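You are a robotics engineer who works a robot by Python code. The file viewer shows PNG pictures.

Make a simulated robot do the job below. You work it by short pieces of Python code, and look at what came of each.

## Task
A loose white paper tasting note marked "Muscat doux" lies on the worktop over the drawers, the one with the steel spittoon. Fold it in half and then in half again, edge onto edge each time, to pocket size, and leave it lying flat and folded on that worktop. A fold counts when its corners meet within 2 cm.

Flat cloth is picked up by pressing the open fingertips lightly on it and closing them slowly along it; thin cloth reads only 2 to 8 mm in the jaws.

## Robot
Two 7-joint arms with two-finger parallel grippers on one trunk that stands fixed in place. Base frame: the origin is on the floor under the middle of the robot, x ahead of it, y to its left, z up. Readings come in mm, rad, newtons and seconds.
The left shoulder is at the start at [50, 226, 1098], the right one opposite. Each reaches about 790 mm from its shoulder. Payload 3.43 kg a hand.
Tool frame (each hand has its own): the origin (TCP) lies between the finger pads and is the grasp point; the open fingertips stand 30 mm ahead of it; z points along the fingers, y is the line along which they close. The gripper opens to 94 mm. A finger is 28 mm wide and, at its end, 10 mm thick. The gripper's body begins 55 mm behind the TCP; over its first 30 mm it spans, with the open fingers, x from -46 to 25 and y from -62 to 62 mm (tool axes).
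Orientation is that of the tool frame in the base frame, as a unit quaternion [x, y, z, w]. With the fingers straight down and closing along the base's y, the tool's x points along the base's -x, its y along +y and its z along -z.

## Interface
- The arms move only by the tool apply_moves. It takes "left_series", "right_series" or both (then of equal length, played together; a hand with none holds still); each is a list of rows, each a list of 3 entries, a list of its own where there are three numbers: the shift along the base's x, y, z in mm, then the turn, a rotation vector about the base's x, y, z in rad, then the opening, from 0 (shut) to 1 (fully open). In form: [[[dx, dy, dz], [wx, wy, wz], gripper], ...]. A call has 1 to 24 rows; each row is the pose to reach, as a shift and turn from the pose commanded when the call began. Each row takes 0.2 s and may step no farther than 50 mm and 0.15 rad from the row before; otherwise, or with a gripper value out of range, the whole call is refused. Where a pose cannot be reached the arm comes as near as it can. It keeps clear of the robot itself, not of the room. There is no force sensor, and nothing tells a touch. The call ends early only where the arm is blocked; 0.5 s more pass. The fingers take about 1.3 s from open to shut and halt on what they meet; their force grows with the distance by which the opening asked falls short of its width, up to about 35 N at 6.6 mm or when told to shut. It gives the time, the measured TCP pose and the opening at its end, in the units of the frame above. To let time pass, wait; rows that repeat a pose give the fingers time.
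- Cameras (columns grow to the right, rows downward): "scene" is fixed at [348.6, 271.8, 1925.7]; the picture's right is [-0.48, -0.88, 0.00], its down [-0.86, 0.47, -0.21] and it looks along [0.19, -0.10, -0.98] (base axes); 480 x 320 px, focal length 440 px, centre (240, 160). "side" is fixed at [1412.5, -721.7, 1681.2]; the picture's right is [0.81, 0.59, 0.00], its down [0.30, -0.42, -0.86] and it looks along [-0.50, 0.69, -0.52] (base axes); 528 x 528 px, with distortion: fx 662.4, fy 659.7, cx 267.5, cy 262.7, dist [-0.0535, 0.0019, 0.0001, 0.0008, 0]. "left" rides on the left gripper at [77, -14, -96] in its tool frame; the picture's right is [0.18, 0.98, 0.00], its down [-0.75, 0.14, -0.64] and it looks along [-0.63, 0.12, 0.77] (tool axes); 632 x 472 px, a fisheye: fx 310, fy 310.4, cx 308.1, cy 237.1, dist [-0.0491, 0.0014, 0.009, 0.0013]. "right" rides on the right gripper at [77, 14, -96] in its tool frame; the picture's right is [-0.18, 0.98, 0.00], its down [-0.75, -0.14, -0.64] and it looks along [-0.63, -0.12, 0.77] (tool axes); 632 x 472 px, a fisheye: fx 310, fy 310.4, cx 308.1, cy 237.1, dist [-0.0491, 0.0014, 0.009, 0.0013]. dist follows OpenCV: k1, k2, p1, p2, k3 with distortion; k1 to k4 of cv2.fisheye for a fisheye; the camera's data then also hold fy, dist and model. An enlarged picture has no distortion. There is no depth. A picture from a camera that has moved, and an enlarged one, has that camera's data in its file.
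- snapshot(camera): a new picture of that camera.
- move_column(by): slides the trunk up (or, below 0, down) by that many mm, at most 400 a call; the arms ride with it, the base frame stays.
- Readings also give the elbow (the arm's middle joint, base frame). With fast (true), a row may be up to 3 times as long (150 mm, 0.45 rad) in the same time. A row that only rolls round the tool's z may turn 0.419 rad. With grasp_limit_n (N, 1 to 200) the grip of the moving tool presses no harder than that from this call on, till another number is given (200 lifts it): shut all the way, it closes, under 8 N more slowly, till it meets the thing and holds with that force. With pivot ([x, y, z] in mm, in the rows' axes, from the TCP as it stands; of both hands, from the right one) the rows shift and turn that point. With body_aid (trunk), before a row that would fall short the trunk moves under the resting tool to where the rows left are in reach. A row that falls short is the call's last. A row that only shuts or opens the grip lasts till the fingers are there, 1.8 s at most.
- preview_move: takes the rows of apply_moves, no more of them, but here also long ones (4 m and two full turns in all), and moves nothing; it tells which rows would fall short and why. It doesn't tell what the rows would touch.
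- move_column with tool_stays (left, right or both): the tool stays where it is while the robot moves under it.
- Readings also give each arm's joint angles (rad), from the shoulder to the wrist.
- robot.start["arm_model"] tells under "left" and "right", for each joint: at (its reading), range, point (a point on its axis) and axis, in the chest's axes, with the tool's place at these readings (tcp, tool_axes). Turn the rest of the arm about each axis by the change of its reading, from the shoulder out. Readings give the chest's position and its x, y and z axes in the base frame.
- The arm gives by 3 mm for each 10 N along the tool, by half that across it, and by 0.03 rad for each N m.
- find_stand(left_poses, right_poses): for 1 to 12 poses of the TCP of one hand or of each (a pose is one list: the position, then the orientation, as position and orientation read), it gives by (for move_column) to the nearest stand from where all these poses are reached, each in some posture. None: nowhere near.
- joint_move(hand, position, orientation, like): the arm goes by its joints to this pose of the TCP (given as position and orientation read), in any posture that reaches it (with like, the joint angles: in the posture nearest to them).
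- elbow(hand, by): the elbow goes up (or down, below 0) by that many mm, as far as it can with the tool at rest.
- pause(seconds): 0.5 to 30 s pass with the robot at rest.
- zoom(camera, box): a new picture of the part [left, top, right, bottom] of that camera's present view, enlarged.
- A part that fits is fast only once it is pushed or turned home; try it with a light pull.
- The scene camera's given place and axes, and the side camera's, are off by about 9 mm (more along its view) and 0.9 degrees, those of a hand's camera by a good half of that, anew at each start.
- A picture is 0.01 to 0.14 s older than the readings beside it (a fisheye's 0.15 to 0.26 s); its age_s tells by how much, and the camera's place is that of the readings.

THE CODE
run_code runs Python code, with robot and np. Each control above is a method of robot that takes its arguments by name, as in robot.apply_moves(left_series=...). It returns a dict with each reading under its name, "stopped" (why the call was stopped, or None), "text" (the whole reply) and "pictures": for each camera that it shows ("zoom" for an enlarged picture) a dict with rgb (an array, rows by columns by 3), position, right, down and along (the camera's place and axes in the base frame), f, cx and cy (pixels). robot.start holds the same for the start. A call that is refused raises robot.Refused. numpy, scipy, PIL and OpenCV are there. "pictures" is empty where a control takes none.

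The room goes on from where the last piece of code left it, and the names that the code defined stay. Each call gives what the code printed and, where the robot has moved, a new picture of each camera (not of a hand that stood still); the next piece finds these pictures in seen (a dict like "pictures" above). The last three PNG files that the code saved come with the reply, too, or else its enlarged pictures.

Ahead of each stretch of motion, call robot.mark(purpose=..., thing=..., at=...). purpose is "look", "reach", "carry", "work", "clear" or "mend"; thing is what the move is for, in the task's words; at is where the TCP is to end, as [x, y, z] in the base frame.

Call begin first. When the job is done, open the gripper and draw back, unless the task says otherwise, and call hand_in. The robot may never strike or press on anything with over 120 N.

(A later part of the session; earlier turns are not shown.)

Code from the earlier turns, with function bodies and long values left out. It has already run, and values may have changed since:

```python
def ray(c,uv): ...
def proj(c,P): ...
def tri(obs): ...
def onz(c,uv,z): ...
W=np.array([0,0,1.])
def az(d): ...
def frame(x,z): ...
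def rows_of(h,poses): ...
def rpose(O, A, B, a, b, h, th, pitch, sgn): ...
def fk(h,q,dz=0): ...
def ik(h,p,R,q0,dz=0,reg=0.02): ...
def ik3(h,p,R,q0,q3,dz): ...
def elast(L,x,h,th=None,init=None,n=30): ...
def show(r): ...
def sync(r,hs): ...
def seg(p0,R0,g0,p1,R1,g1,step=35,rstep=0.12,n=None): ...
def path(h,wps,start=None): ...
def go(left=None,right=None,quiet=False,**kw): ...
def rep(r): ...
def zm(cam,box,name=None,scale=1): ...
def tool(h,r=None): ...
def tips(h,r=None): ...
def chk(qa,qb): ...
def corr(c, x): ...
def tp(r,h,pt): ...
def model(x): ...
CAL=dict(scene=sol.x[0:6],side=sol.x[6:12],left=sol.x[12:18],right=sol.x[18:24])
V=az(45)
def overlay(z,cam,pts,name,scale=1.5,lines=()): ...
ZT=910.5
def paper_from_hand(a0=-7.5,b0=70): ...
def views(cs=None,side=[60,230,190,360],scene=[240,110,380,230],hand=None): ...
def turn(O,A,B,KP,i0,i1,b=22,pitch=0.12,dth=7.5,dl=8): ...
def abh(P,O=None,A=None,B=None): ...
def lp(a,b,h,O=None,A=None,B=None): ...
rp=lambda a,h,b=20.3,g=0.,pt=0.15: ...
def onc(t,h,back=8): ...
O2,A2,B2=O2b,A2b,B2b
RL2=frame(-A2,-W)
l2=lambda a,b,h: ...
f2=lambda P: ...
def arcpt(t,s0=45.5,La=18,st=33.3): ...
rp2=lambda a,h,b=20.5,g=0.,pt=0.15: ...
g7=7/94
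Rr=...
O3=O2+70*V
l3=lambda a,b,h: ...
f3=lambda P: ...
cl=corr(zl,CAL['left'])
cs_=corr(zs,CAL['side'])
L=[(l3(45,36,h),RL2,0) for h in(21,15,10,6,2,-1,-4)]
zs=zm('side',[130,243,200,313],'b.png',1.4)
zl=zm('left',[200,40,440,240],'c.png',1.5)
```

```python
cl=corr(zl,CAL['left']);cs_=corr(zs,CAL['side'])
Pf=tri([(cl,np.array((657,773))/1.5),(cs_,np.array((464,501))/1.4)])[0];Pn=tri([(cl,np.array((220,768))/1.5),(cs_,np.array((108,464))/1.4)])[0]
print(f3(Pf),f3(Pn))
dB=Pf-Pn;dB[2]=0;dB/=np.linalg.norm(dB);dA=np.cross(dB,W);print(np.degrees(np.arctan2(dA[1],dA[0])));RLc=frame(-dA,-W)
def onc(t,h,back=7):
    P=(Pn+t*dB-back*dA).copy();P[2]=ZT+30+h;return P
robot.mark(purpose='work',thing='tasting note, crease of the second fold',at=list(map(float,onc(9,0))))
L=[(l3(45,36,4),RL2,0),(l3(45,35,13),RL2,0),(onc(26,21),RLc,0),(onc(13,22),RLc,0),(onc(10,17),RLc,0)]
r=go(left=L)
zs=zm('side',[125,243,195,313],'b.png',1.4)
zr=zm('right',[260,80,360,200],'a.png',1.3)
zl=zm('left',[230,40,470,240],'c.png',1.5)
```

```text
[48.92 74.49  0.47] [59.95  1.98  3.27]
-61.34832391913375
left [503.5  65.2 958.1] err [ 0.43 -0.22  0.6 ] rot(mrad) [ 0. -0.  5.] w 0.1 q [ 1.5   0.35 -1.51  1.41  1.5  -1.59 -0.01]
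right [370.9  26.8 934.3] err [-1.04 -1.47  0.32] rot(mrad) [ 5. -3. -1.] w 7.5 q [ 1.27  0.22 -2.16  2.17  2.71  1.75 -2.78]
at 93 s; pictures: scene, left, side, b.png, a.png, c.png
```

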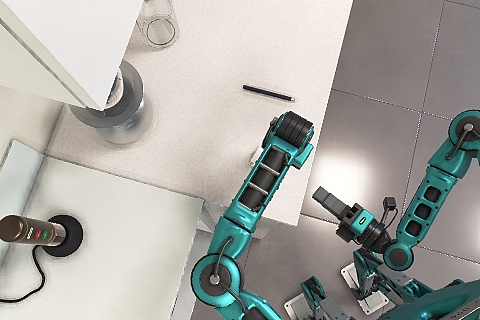

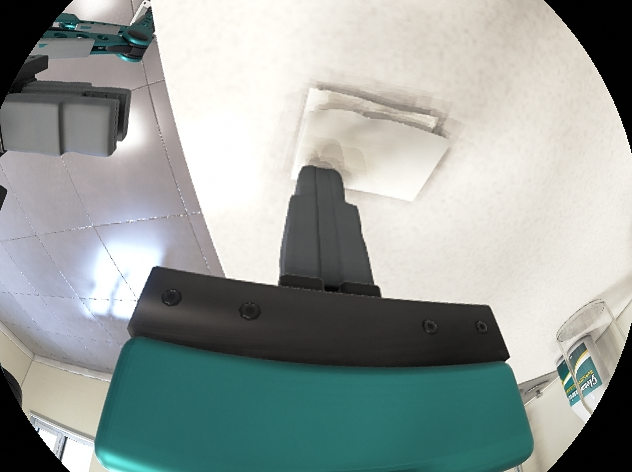

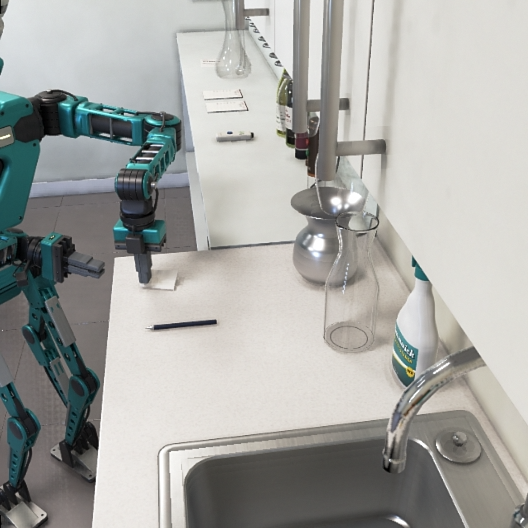

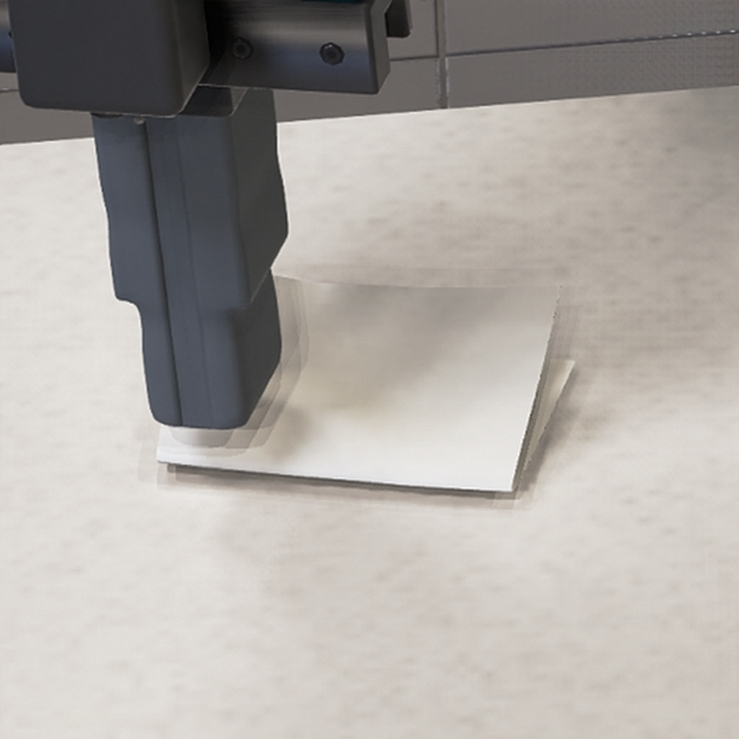

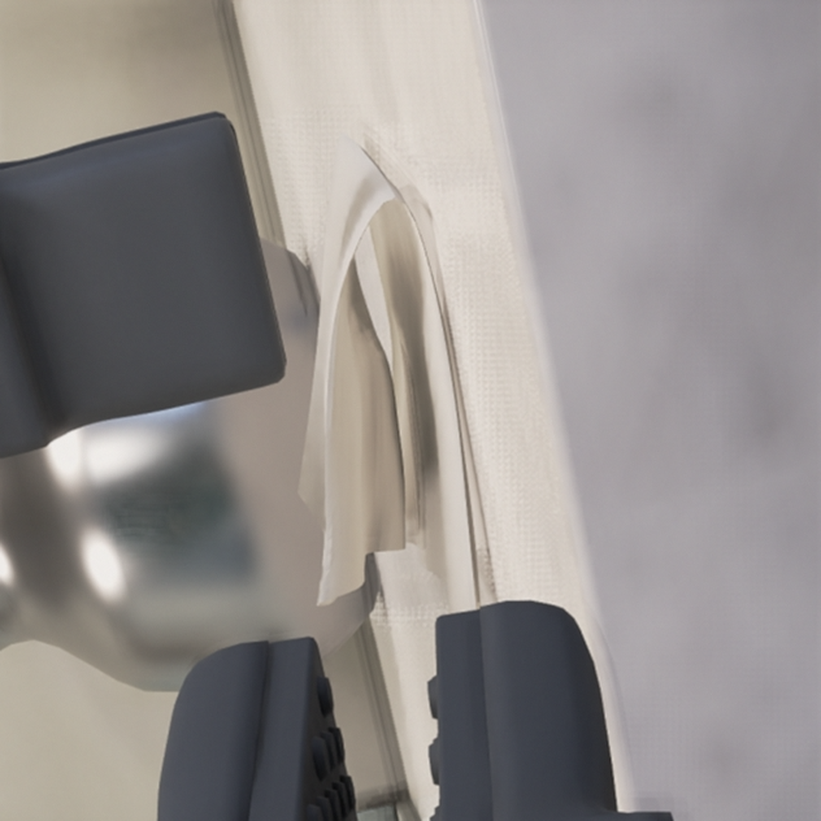

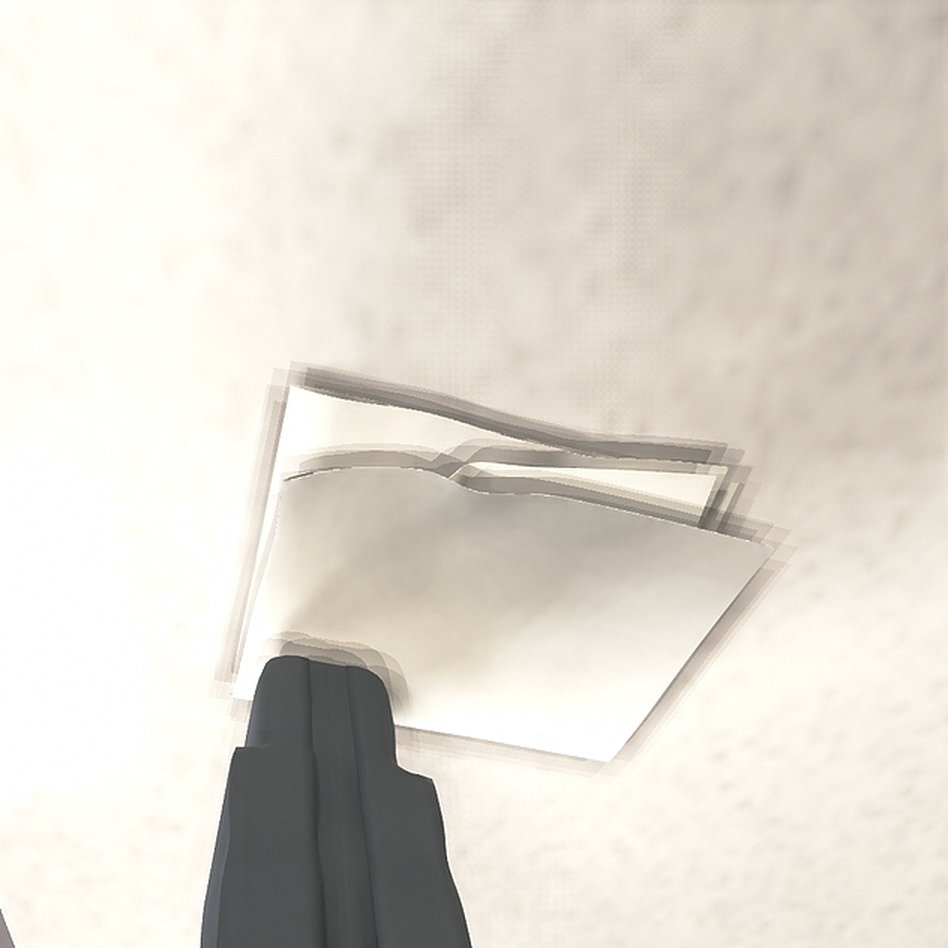

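```python
cl=corr(zl,CAL['left']);cs_=corr(zs,CAL['side'])
Pf=tri([(cl,np.array((607,762))/1.5),(cs_,np.array((512,491))/1.4)])[0];Pn=tri([(cl,np.array((231,694))/1.5),(cs_,np.array((156,461))/1.4)])[0]
print(f3(Pf),f3(Pn),'flap',f3(tri([(cl,np.array((771,546))/1.5),(cs_,np.array((561,286))/1.4)])[0]))
dB=Pf-Pn;dB[2]=0;dB/=np.linalg.norm(dB);dA=np.cross(dB,W);print(np.degrees(np.arctan2(dA[1],dA[0])))
L=[(onc(8.5,h,7),RLc,0) for h in(12,7,3,-1,-4,-7)]
r=go(left=L)
zs=zm('side',[125,243,195,313],'b.png',1.4)
zr=zm('right',[260,80,360,200],'a.png',1.3)
zl=zm('left',[230,40,470,240],'c.png',1.5)
```

```text
[47.03 73.3   1.66] [57.38  0.57  2.1 ] flap [-1.34 64.51 19.69]
-61.9007518062425
left [500.   67.2 941.6] err [0.36 0.61 8.1 ] rot(mrad) [ 1. -5.  3.] w 0.1 q [ 1.46  0.36 -1.53  1.42  1.47 -1.56 -0.01]
right [370.   26.8 934.6] err [-1.94 -1.47  0.62] rot(mrad) [ 1. -5.  2.] w 7.5 q [ 1.27  0.22 -2.16  2.17  2.71  1.75 -2.78]
at 95 s; pictures: scene, left, side, b.png, a.png, c.png
```

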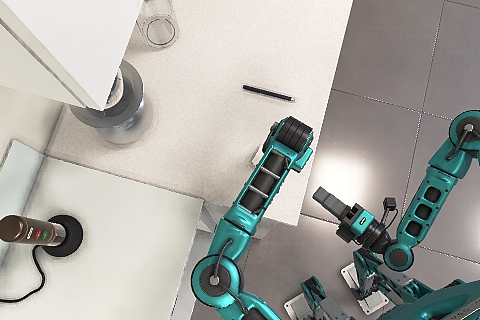

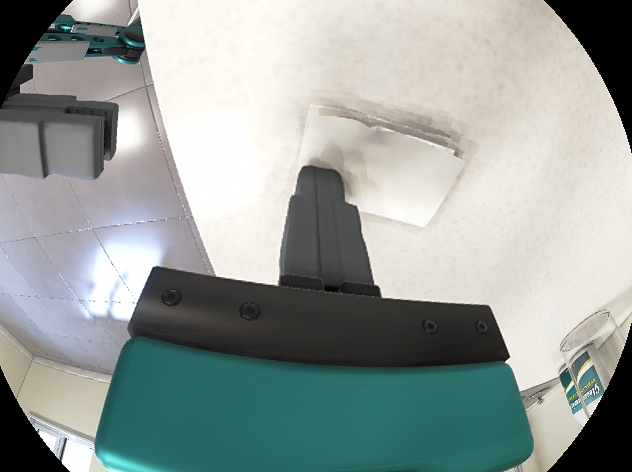

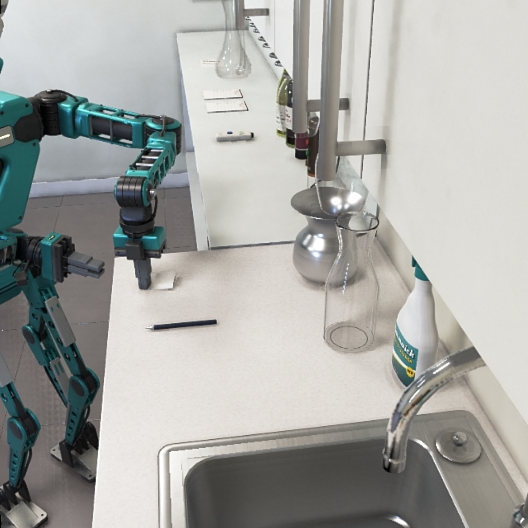

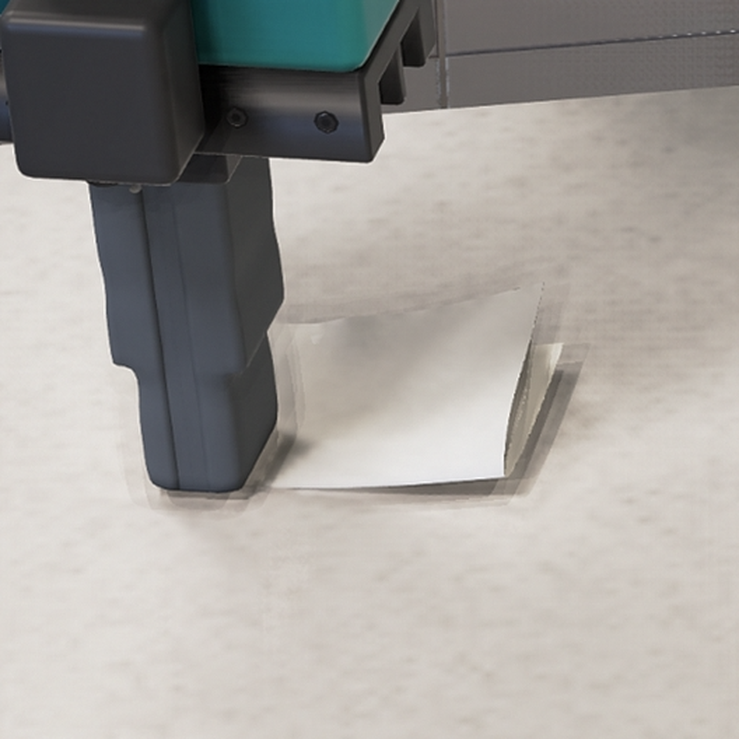

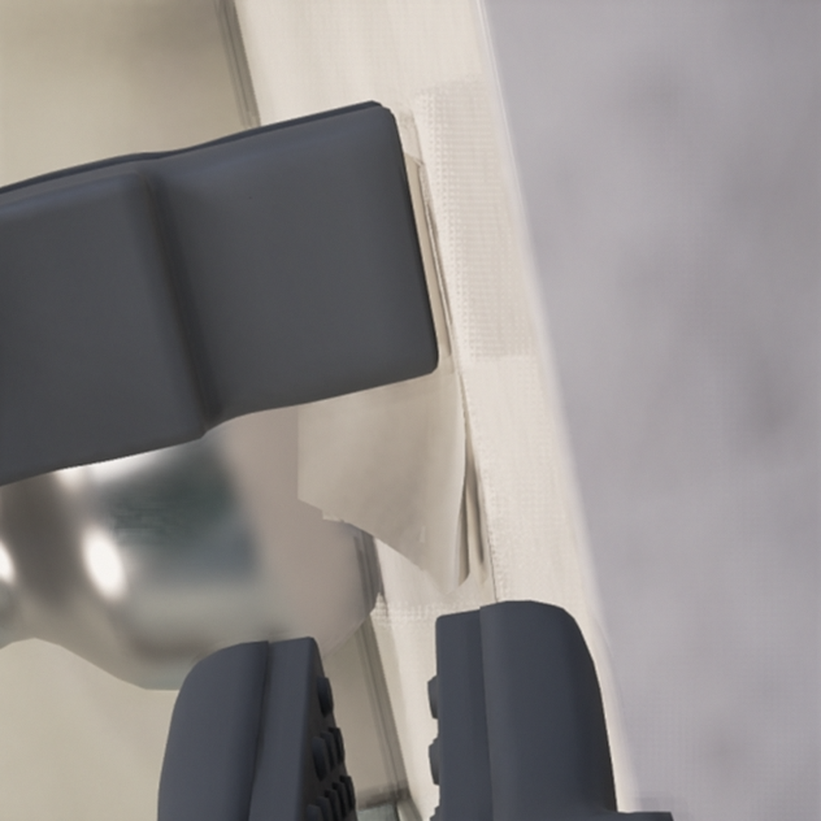

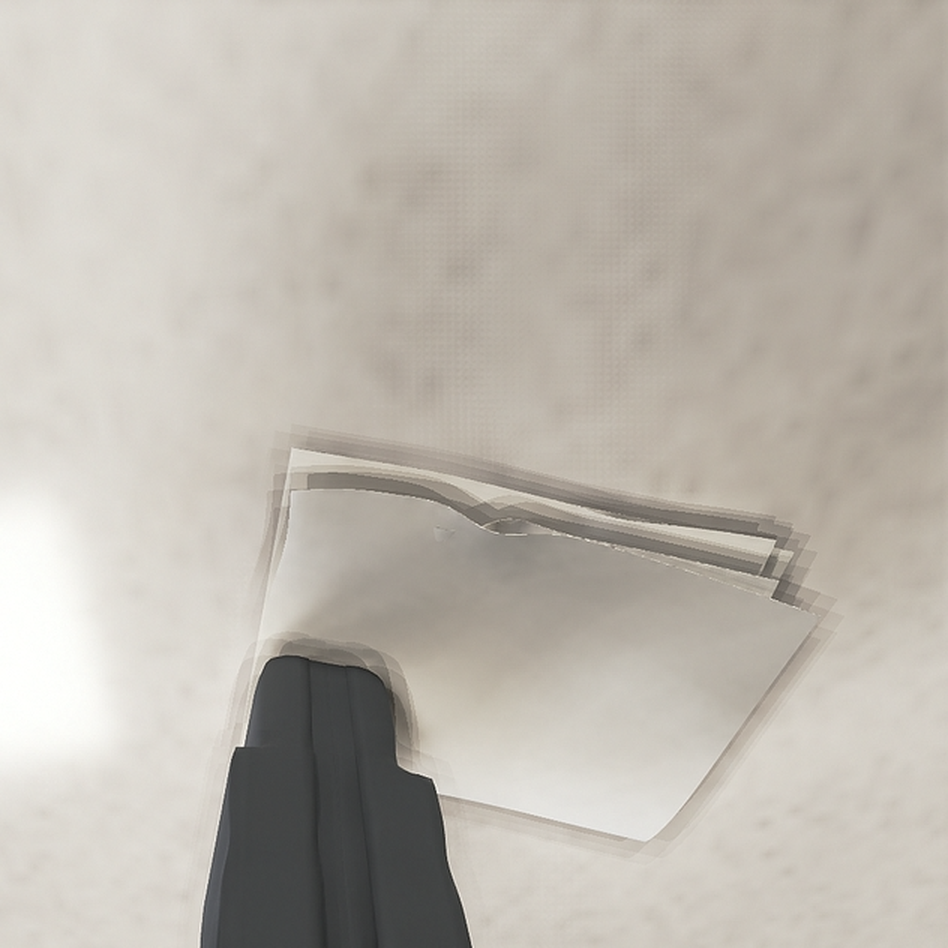

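```python
L=[(onc(8.5,3),RLc,0),(onc(9,13),RLc,0),(onc(20,22),RLc,0),(onc(42,24),RLc,0),(onc(58,23),RLc,0),(onc(61,22),RLc,0)]
robot.mark(purpose='work',thing='tasting note, crease of the second fold',at=list(map(float,onc(63,0))))
r=go(left=L)
zs=zm('side',[125,243,195,313],'b.png',1.4)
zr=zm('right',[260,80,360,200],'a.png',1.3)
zl=zm('left',[160,30,400,230],'c.png',1.5)
```

```text
left [544.9  92.2 961.9] err [-1.06  0.88 -0.6 ] rot(mrad) [ 0. -0.  0.] w 0.1 q [ 1.5   0.33 -1.49  1.22  1.49 -1.6  -0.19]
right [370.9  26.8 934.2] err [-1.04 -1.47  0.22] rot(mrad) [ 7. -2.  1.] w 7.5 q [ 1.27  0.22 -2.16  2.17  2.71  1.75 -2.78]
at 96 s; pictures: scene, left, side, b.png, a.png, c.png
```

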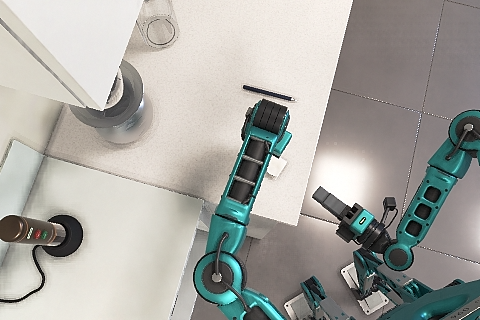

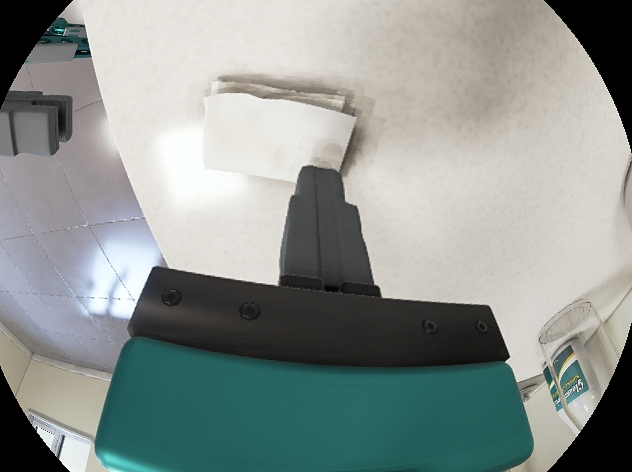

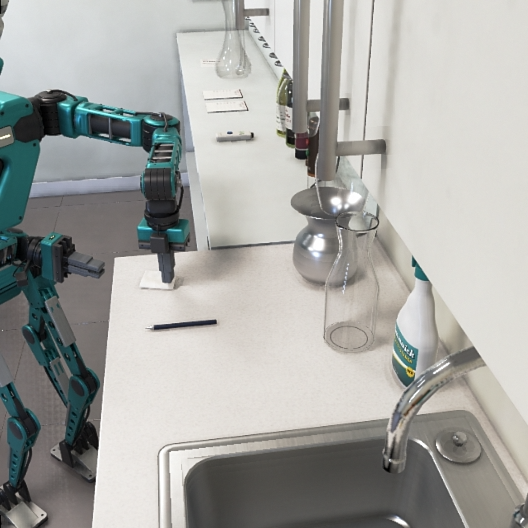

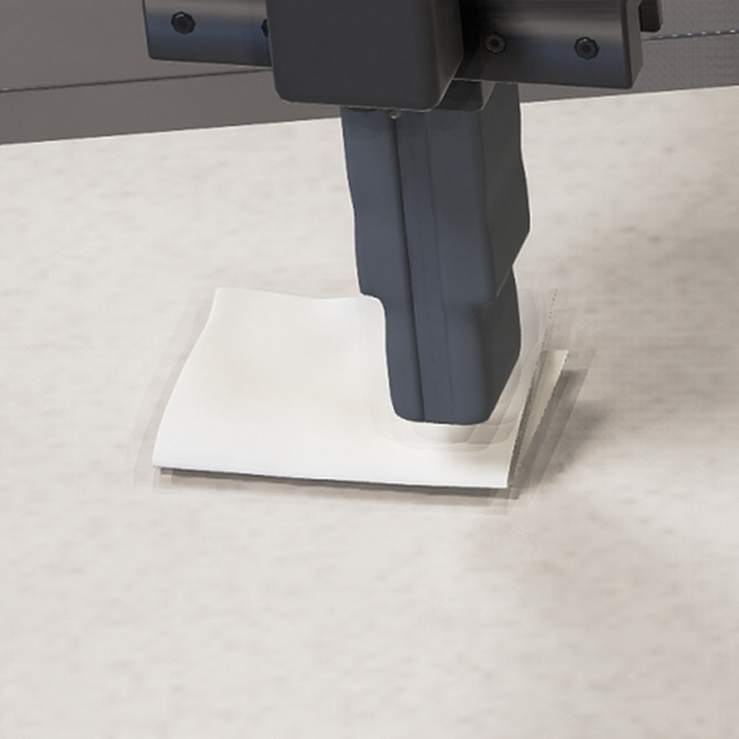

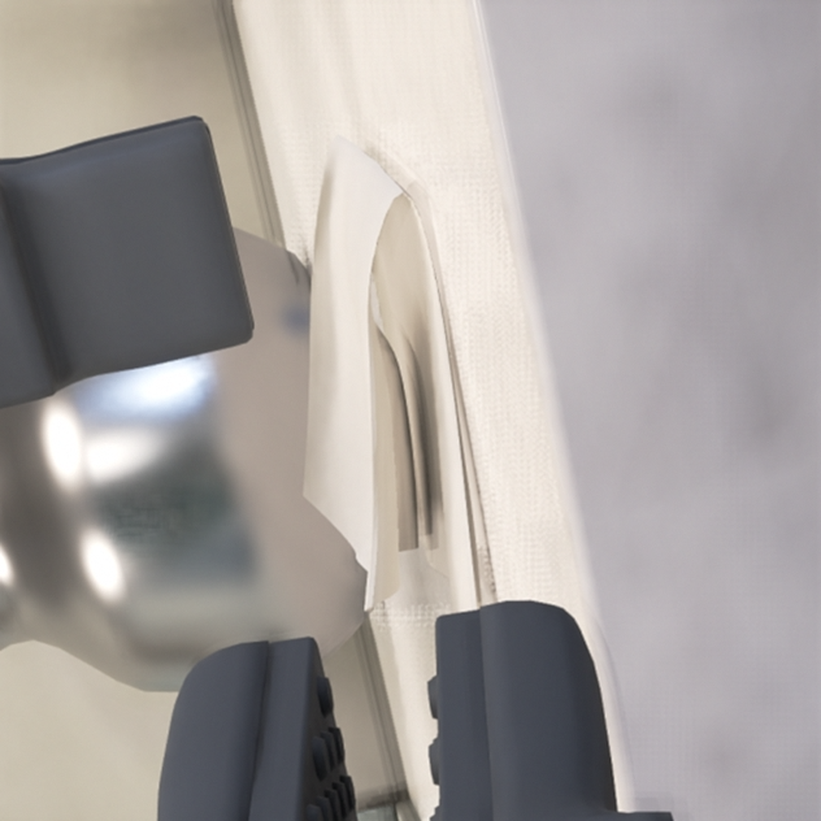

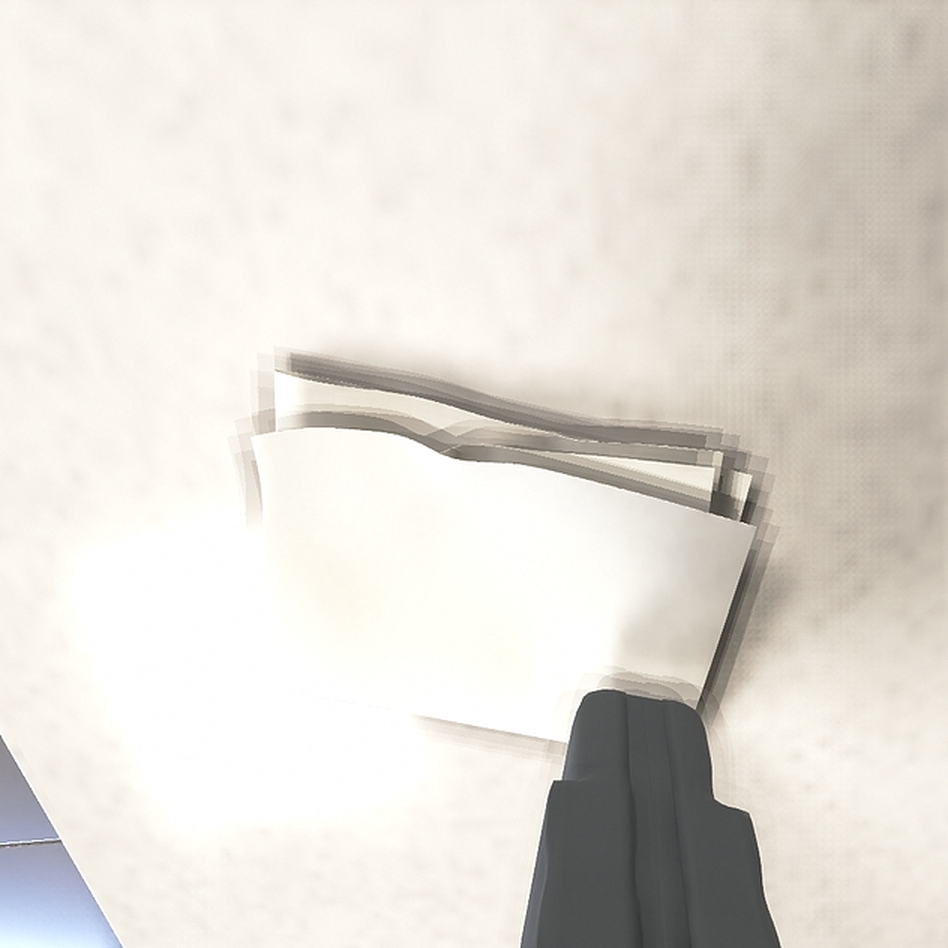

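```python
cl=corr(zl,CAL['left']);cs_=corr(zs,CAL['side']);cr=corr(zr,CAL['right'])
a_=tri([(cl,np.array((755,526))/1.5),(cs_,np.array((557,289))/1.4),(cr,np.array((304,495))/1.3)]);print('top open',f3(a_[0]),a_[1])
b_=tri([(cl,np.array((751,476))/1.5),(cs_,np.array((568,351))/1.4)]);print('bottom open',f3(b_[0]),b_[1],np.linalg.norm(a_[0]-b_[0]))
c_=tri([(cl,np.array((252,436))/1.5),(cs_,np.array((216,288))/1.4),(cr,np.array((366,610))/1.3)]);print('top closed',f3(c_[0]),c_[1])
d_=tri([(cl,np.array((275,371))/1.5),(cr,np.array((477,615))/1.3)]);print('bottom closed',f3(d_[0]),d_[1],np.linalg.norm(c_[0]-d_[0]))
print('crease',f3(onz(cs_,np.array((153,464))/1.4,ZT+2)),f3(onz(cs_,np.array((507,487))/1.4,ZT+2)),f3(tips('left'))[[2,3,6,7]])
```

```text
top open [-1.89 63.8  18.74] [0.6, 0.6, 0.2]
bottom open [-4.22 64.09  2.23] [0.7, 0.7] 16.672790988336843
top closed [11.73 -6.1  15.09] [1.2, 1.1, 0.5]
bottom closed [ 6.36 -5.82  1.84] [0.5, 0.5] 14.301200636192322
crease [58.64 -0.41  2.  ] [46.8 71.7  2. ] [[28.34 47.24 21.4 ]
 [56.02 51.46 21.4 ]
 [25.31 67.11 21.4 ]
 [52.99 71.33 21.4 ]]
at 96 s; pictures: none, as the robot has not moved
```

```python
Pn=O3+58.6*A2-0.4*B2;Pf=O3+46.8*A2+71.7*B2
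dB=Pf-Pn;dB[2]=0;dB/=np.linalg.norm(dB);dA=np.cross(dB,W)
L=[(onc(64,h,6.5),RLc,0) for h in(15,9,4,-1,-5,-9,-9)]
r=go(left=L)
zs=zm('side',[125,243,195,313],'b.png',1.2)
robot.mark(purpose='work',thing='tasting note, crease of the second fold',at=list(map(float,onc(45,0))))
L=[(onc(64,2,6.5),RLc,0),(onc(63,11,6.5),RLc,0),(onc(55,18,6.5),RLc,0),(onc(47,19,6.5),RLc,0),(onc(46,17,6.5),RLc,0)]
r=go(left=L)
zs=zm('side',[125,243,195,313],'b.png',1.4)
zr=zm('right',[260,80,360,200],'a.png',1.3)
zl=zm('left',[190,40,430,240],'c.png',1.5)
```

```text
left [546.8  91.6 941.4] err [-0.78 -0.32  9.9 ] rot(mrad) [ 1. -3.  2.] w 0.1 q [ 1.46  0.33 -1.52  1.2   1.47 -1.55 -0.2 ]
right [369.5  28.6 934. ] err [-2.44  0.33  0.02] rot(mrad) [ 4. -6.  3.] w 7.5 q [ 1.26  0.21 -2.17  2.16  2.71  1.74 -2.77]
left [531.9  82.5 957.6] err [ 0.02 -0.61  0.1 ] rot(mrad) [-1.  3.  0.] w 0.1 q [ 1.48  0.34 -1.5   1.28  1.48 -1.59 -0.13]
right [372.4  29.3 933.8] err [ 0.46  1.03 -0.18] rot(mrad) [ 3. -3.  2.] w 7.5 q [ 1.26  0.21 -2.17  2.16  2.71  1.74 -2.77]
at 99 s; pictures: scene, left, side, b.png, a.png, c.png
```

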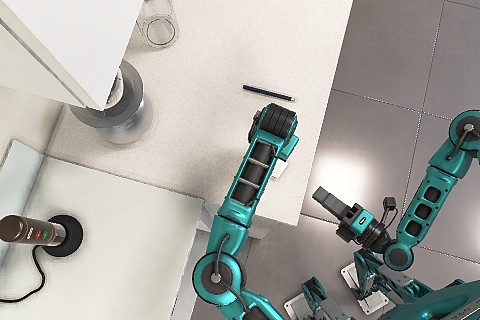

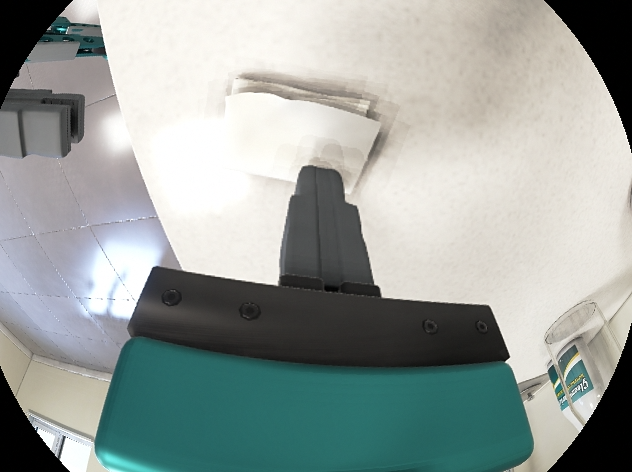

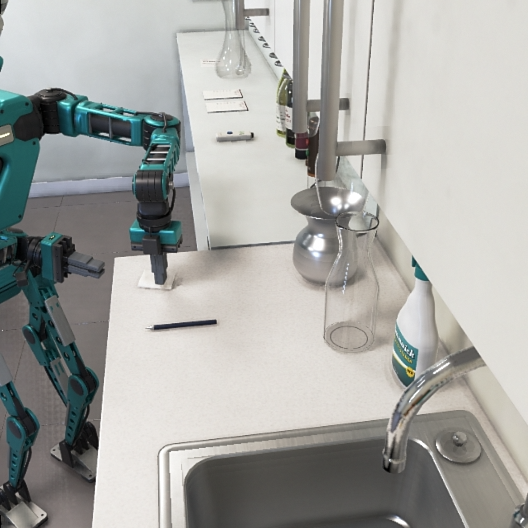

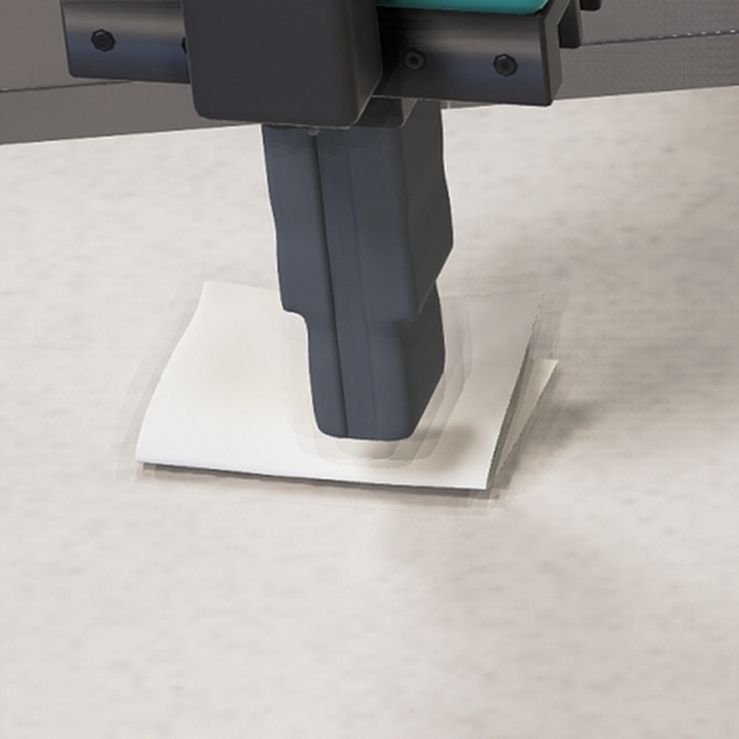

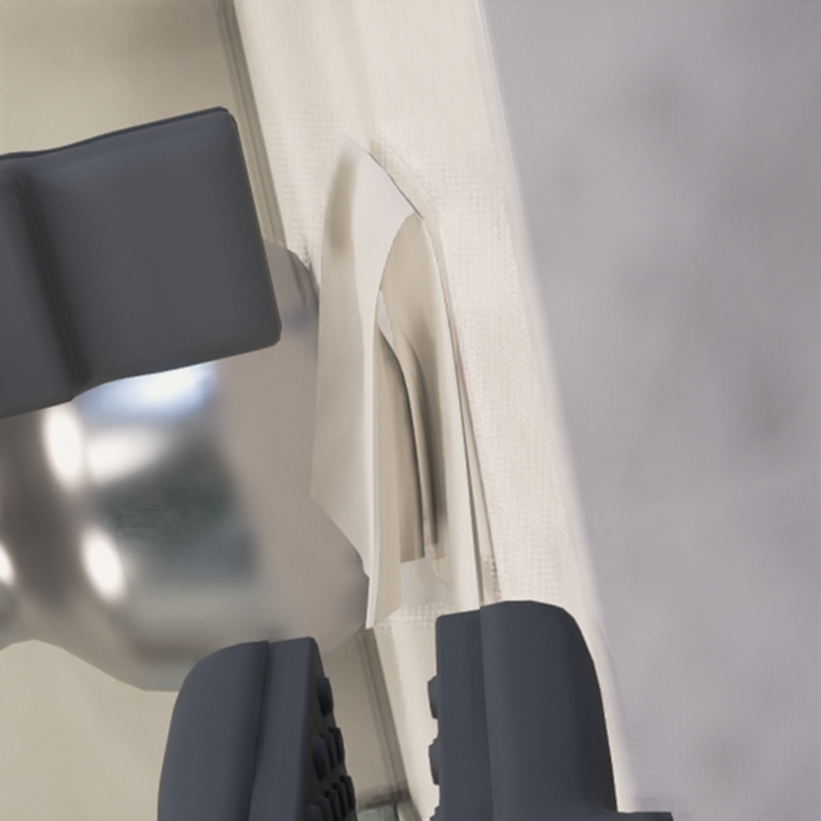

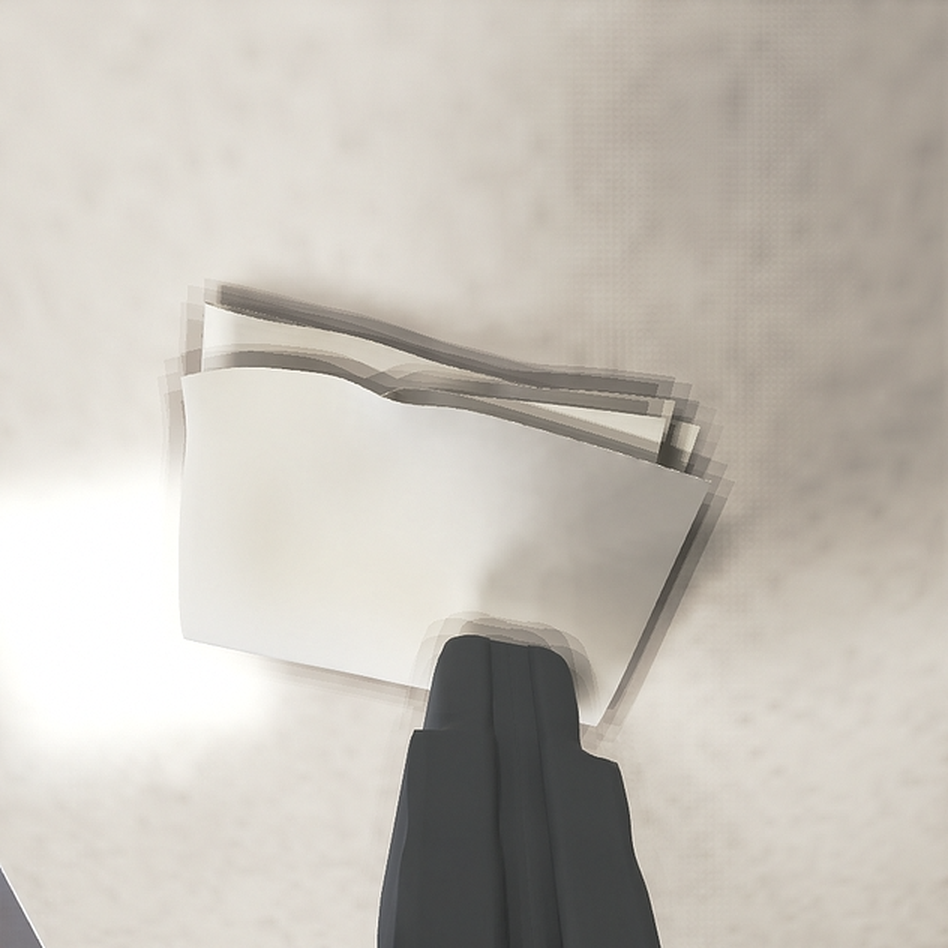

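```python
cl=corr(zl,CAL['left']);cs_=corr(zs,CAL['side']);cr=corr(zr,CAL['right'])
a_=tri([(cl,np.array((711,481))/1.5),(cs_,np.array((541,292))/1.4),(cr,np.array((310,495))/1.3)]);print('top open',f3(a_[0]),a_[1])
b_=tri([(cl,np.array((698,426))/1.5),(cs_,np.array((558,360))/1.4)]);print('bottom open',f3(b_[0]),b_[1],np.linalg.norm(a_[0]-b_[0]))
c_=tri([(cl,np.array((181,377))/1.5),(cs_,np.array((205,281))/1.4),(cr,np.array((367,628))/1.3)]);print('top closed',f3(c_[0]),c_[1])
Pn=tri([(cl,np.array((183,638))/1.5),(cs_,np.array((136,460))/1.4)])[0];Pf=tri([(cl,np.array((595,726))/1.5),(cs_,np.array((486,489))/1.4)])[0];print(f3(Pn),f3(Pf))
zr2=zm('right',[295,100,345,175],'a.png',1.5)
zl2=zm('left',[220,60,390,130],'c.png',1.8)
zs2=zm('side',[152,260,187,295],'b.png',1.5)
```

```text
top open [-0.86 60.02 17.87] [0.2, 0.1, 0.2]
bottom open [-3.52 60.84 -0.4 ] [0.3, 0.3] 18.480422423582404
top closed [10.88 -9.98 15.78] [0.3, 0.3, 0.3]
[56.22 -5.79  0.56] [48.12 67.41  1.53]
at 99 s; pictures: a.png, c.png, b.png
```

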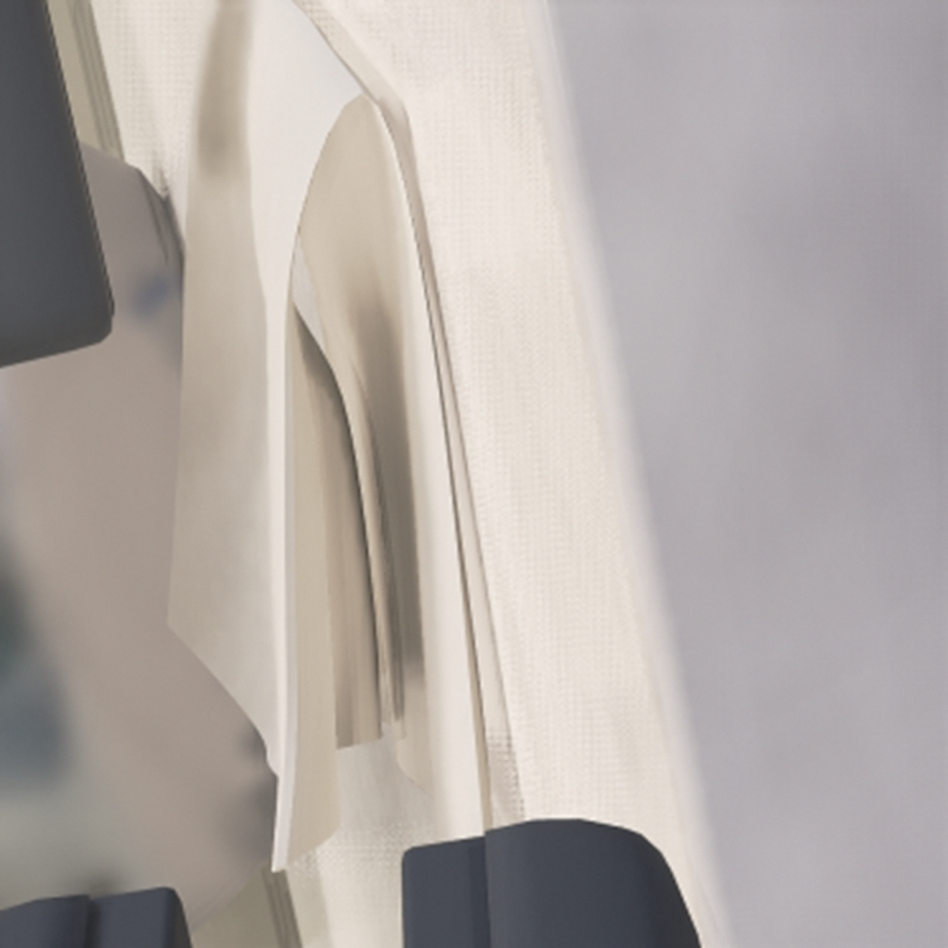

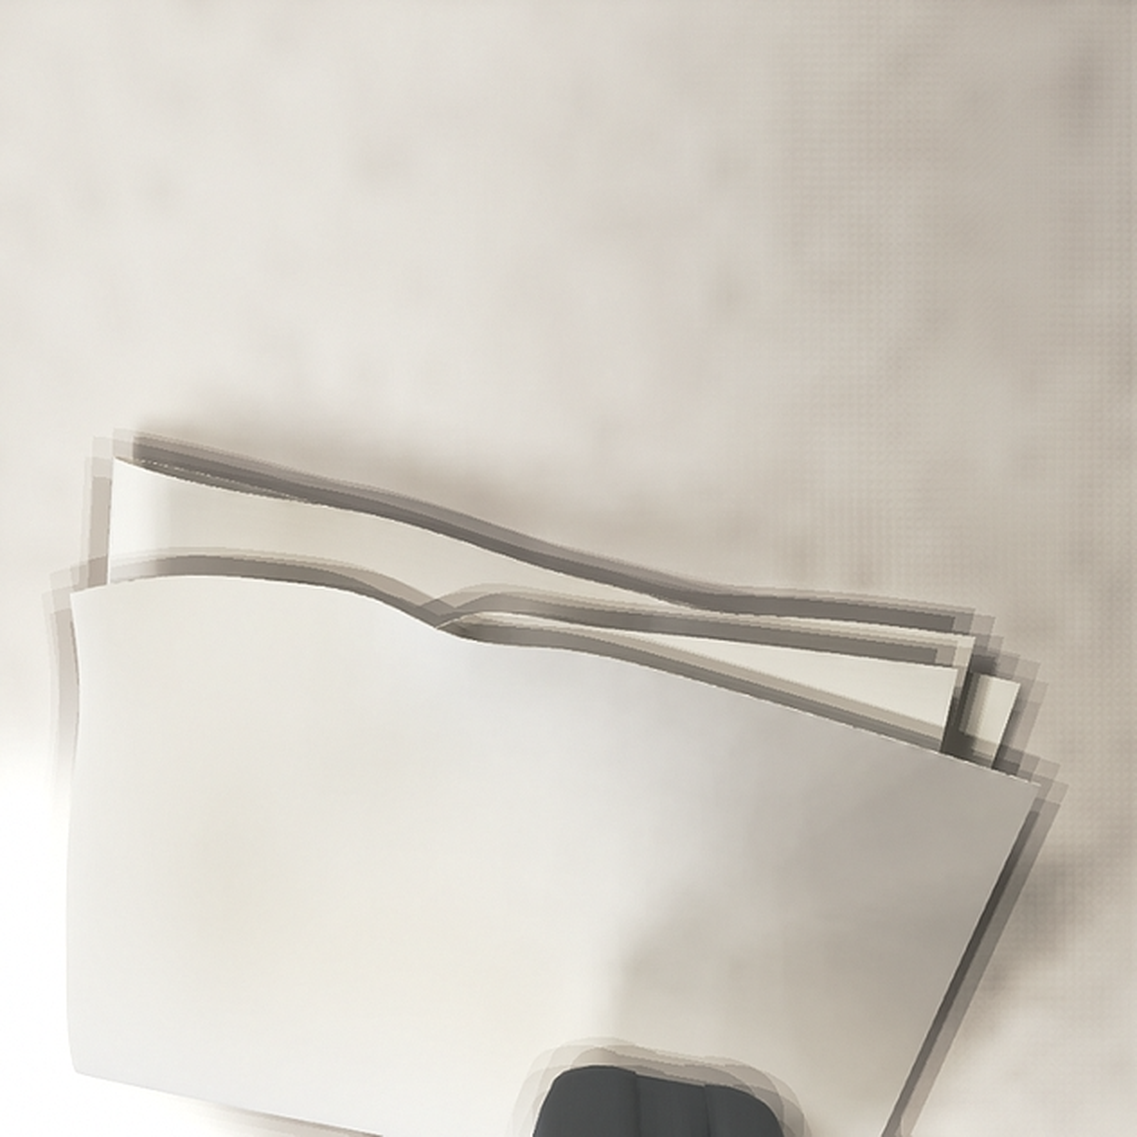

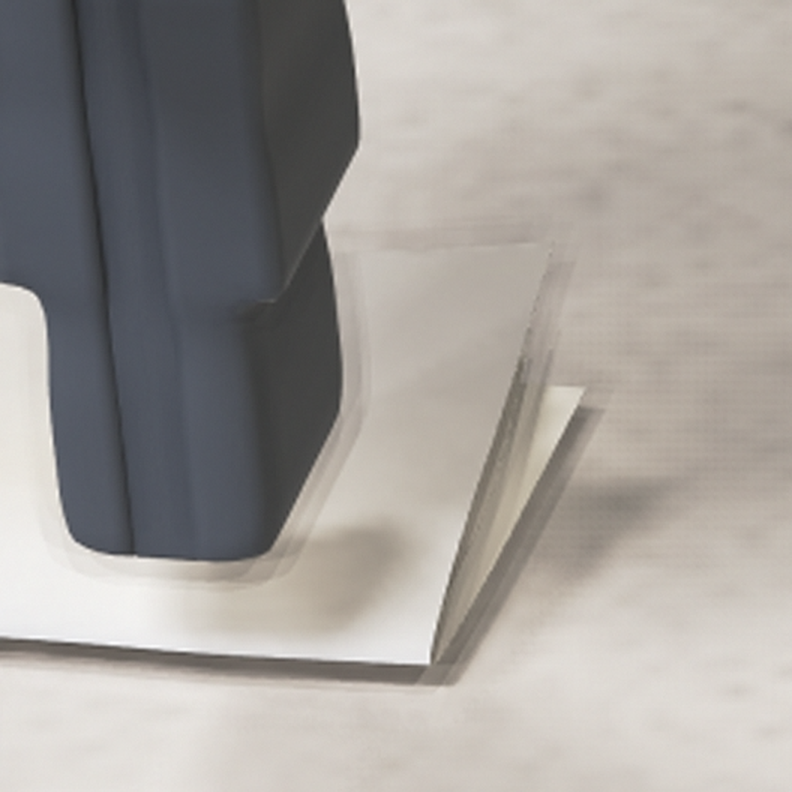

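```python
dB=Pf-Pn;dB[2]=0;dB/=np.linalg.norm(dB);dA=np.cross(dB,W);print(np.degrees(np.arctan2(dA[1],dA[0])))
cl2=corr(zl2,CAL['left'])
for nm,uv,h in(('kink',(440,627),15),('ridge',(715,611),6),('closed low',(114,457),2)):
    P=onz(cl2,np.array(uv)/1.8,ZT+h);print(nm,(P-Pn)@dB,-(P-Pn)@dA)
L=[(onc(46,h,7),RLc,0) for h in(11,5,0,-5,-9,-9)]
L+=[(onc(46,2,7),RLc,0),(onc(44,11,7),RLc,0),(onc(35,17,7),RLc,0),(onc(28,15,7),RLc,0)]
r=go(left=L)
zs=zm('side',[125,243,195,313],'b.png',1.4)
zr=zm('right',[260,80,360,200],'a.png',1.3)
zl=zm('left',[200,40,440,240],'c.png',1.5)
```

```text
-63.6860793122608
kink 26.52179148584374 49.401410338894905
ridge 46.37689821314417 52.93264352247397
closed low 0.7514680415166062 51.94255763677288
left [509.7  73.2 954.7] err [-1.37 -0.81 -0.8 ] rot(mrad) [-1.  3.  0.] w 0.1 q [ 1.48  0.36 -1.51  1.39  1.48 -1.58 -0.05]
right [372.4  29.3 933.9] err [ 0.46  1.03 -0.08] rot(mrad) [ 3. -3.  2.] w 7.5 q [ 1.26  0.21 -2.17  2.16  2.71  1.74 -2.77]
at 102 s; pictures: scene, left, side, b.png, a.png, c.png
```

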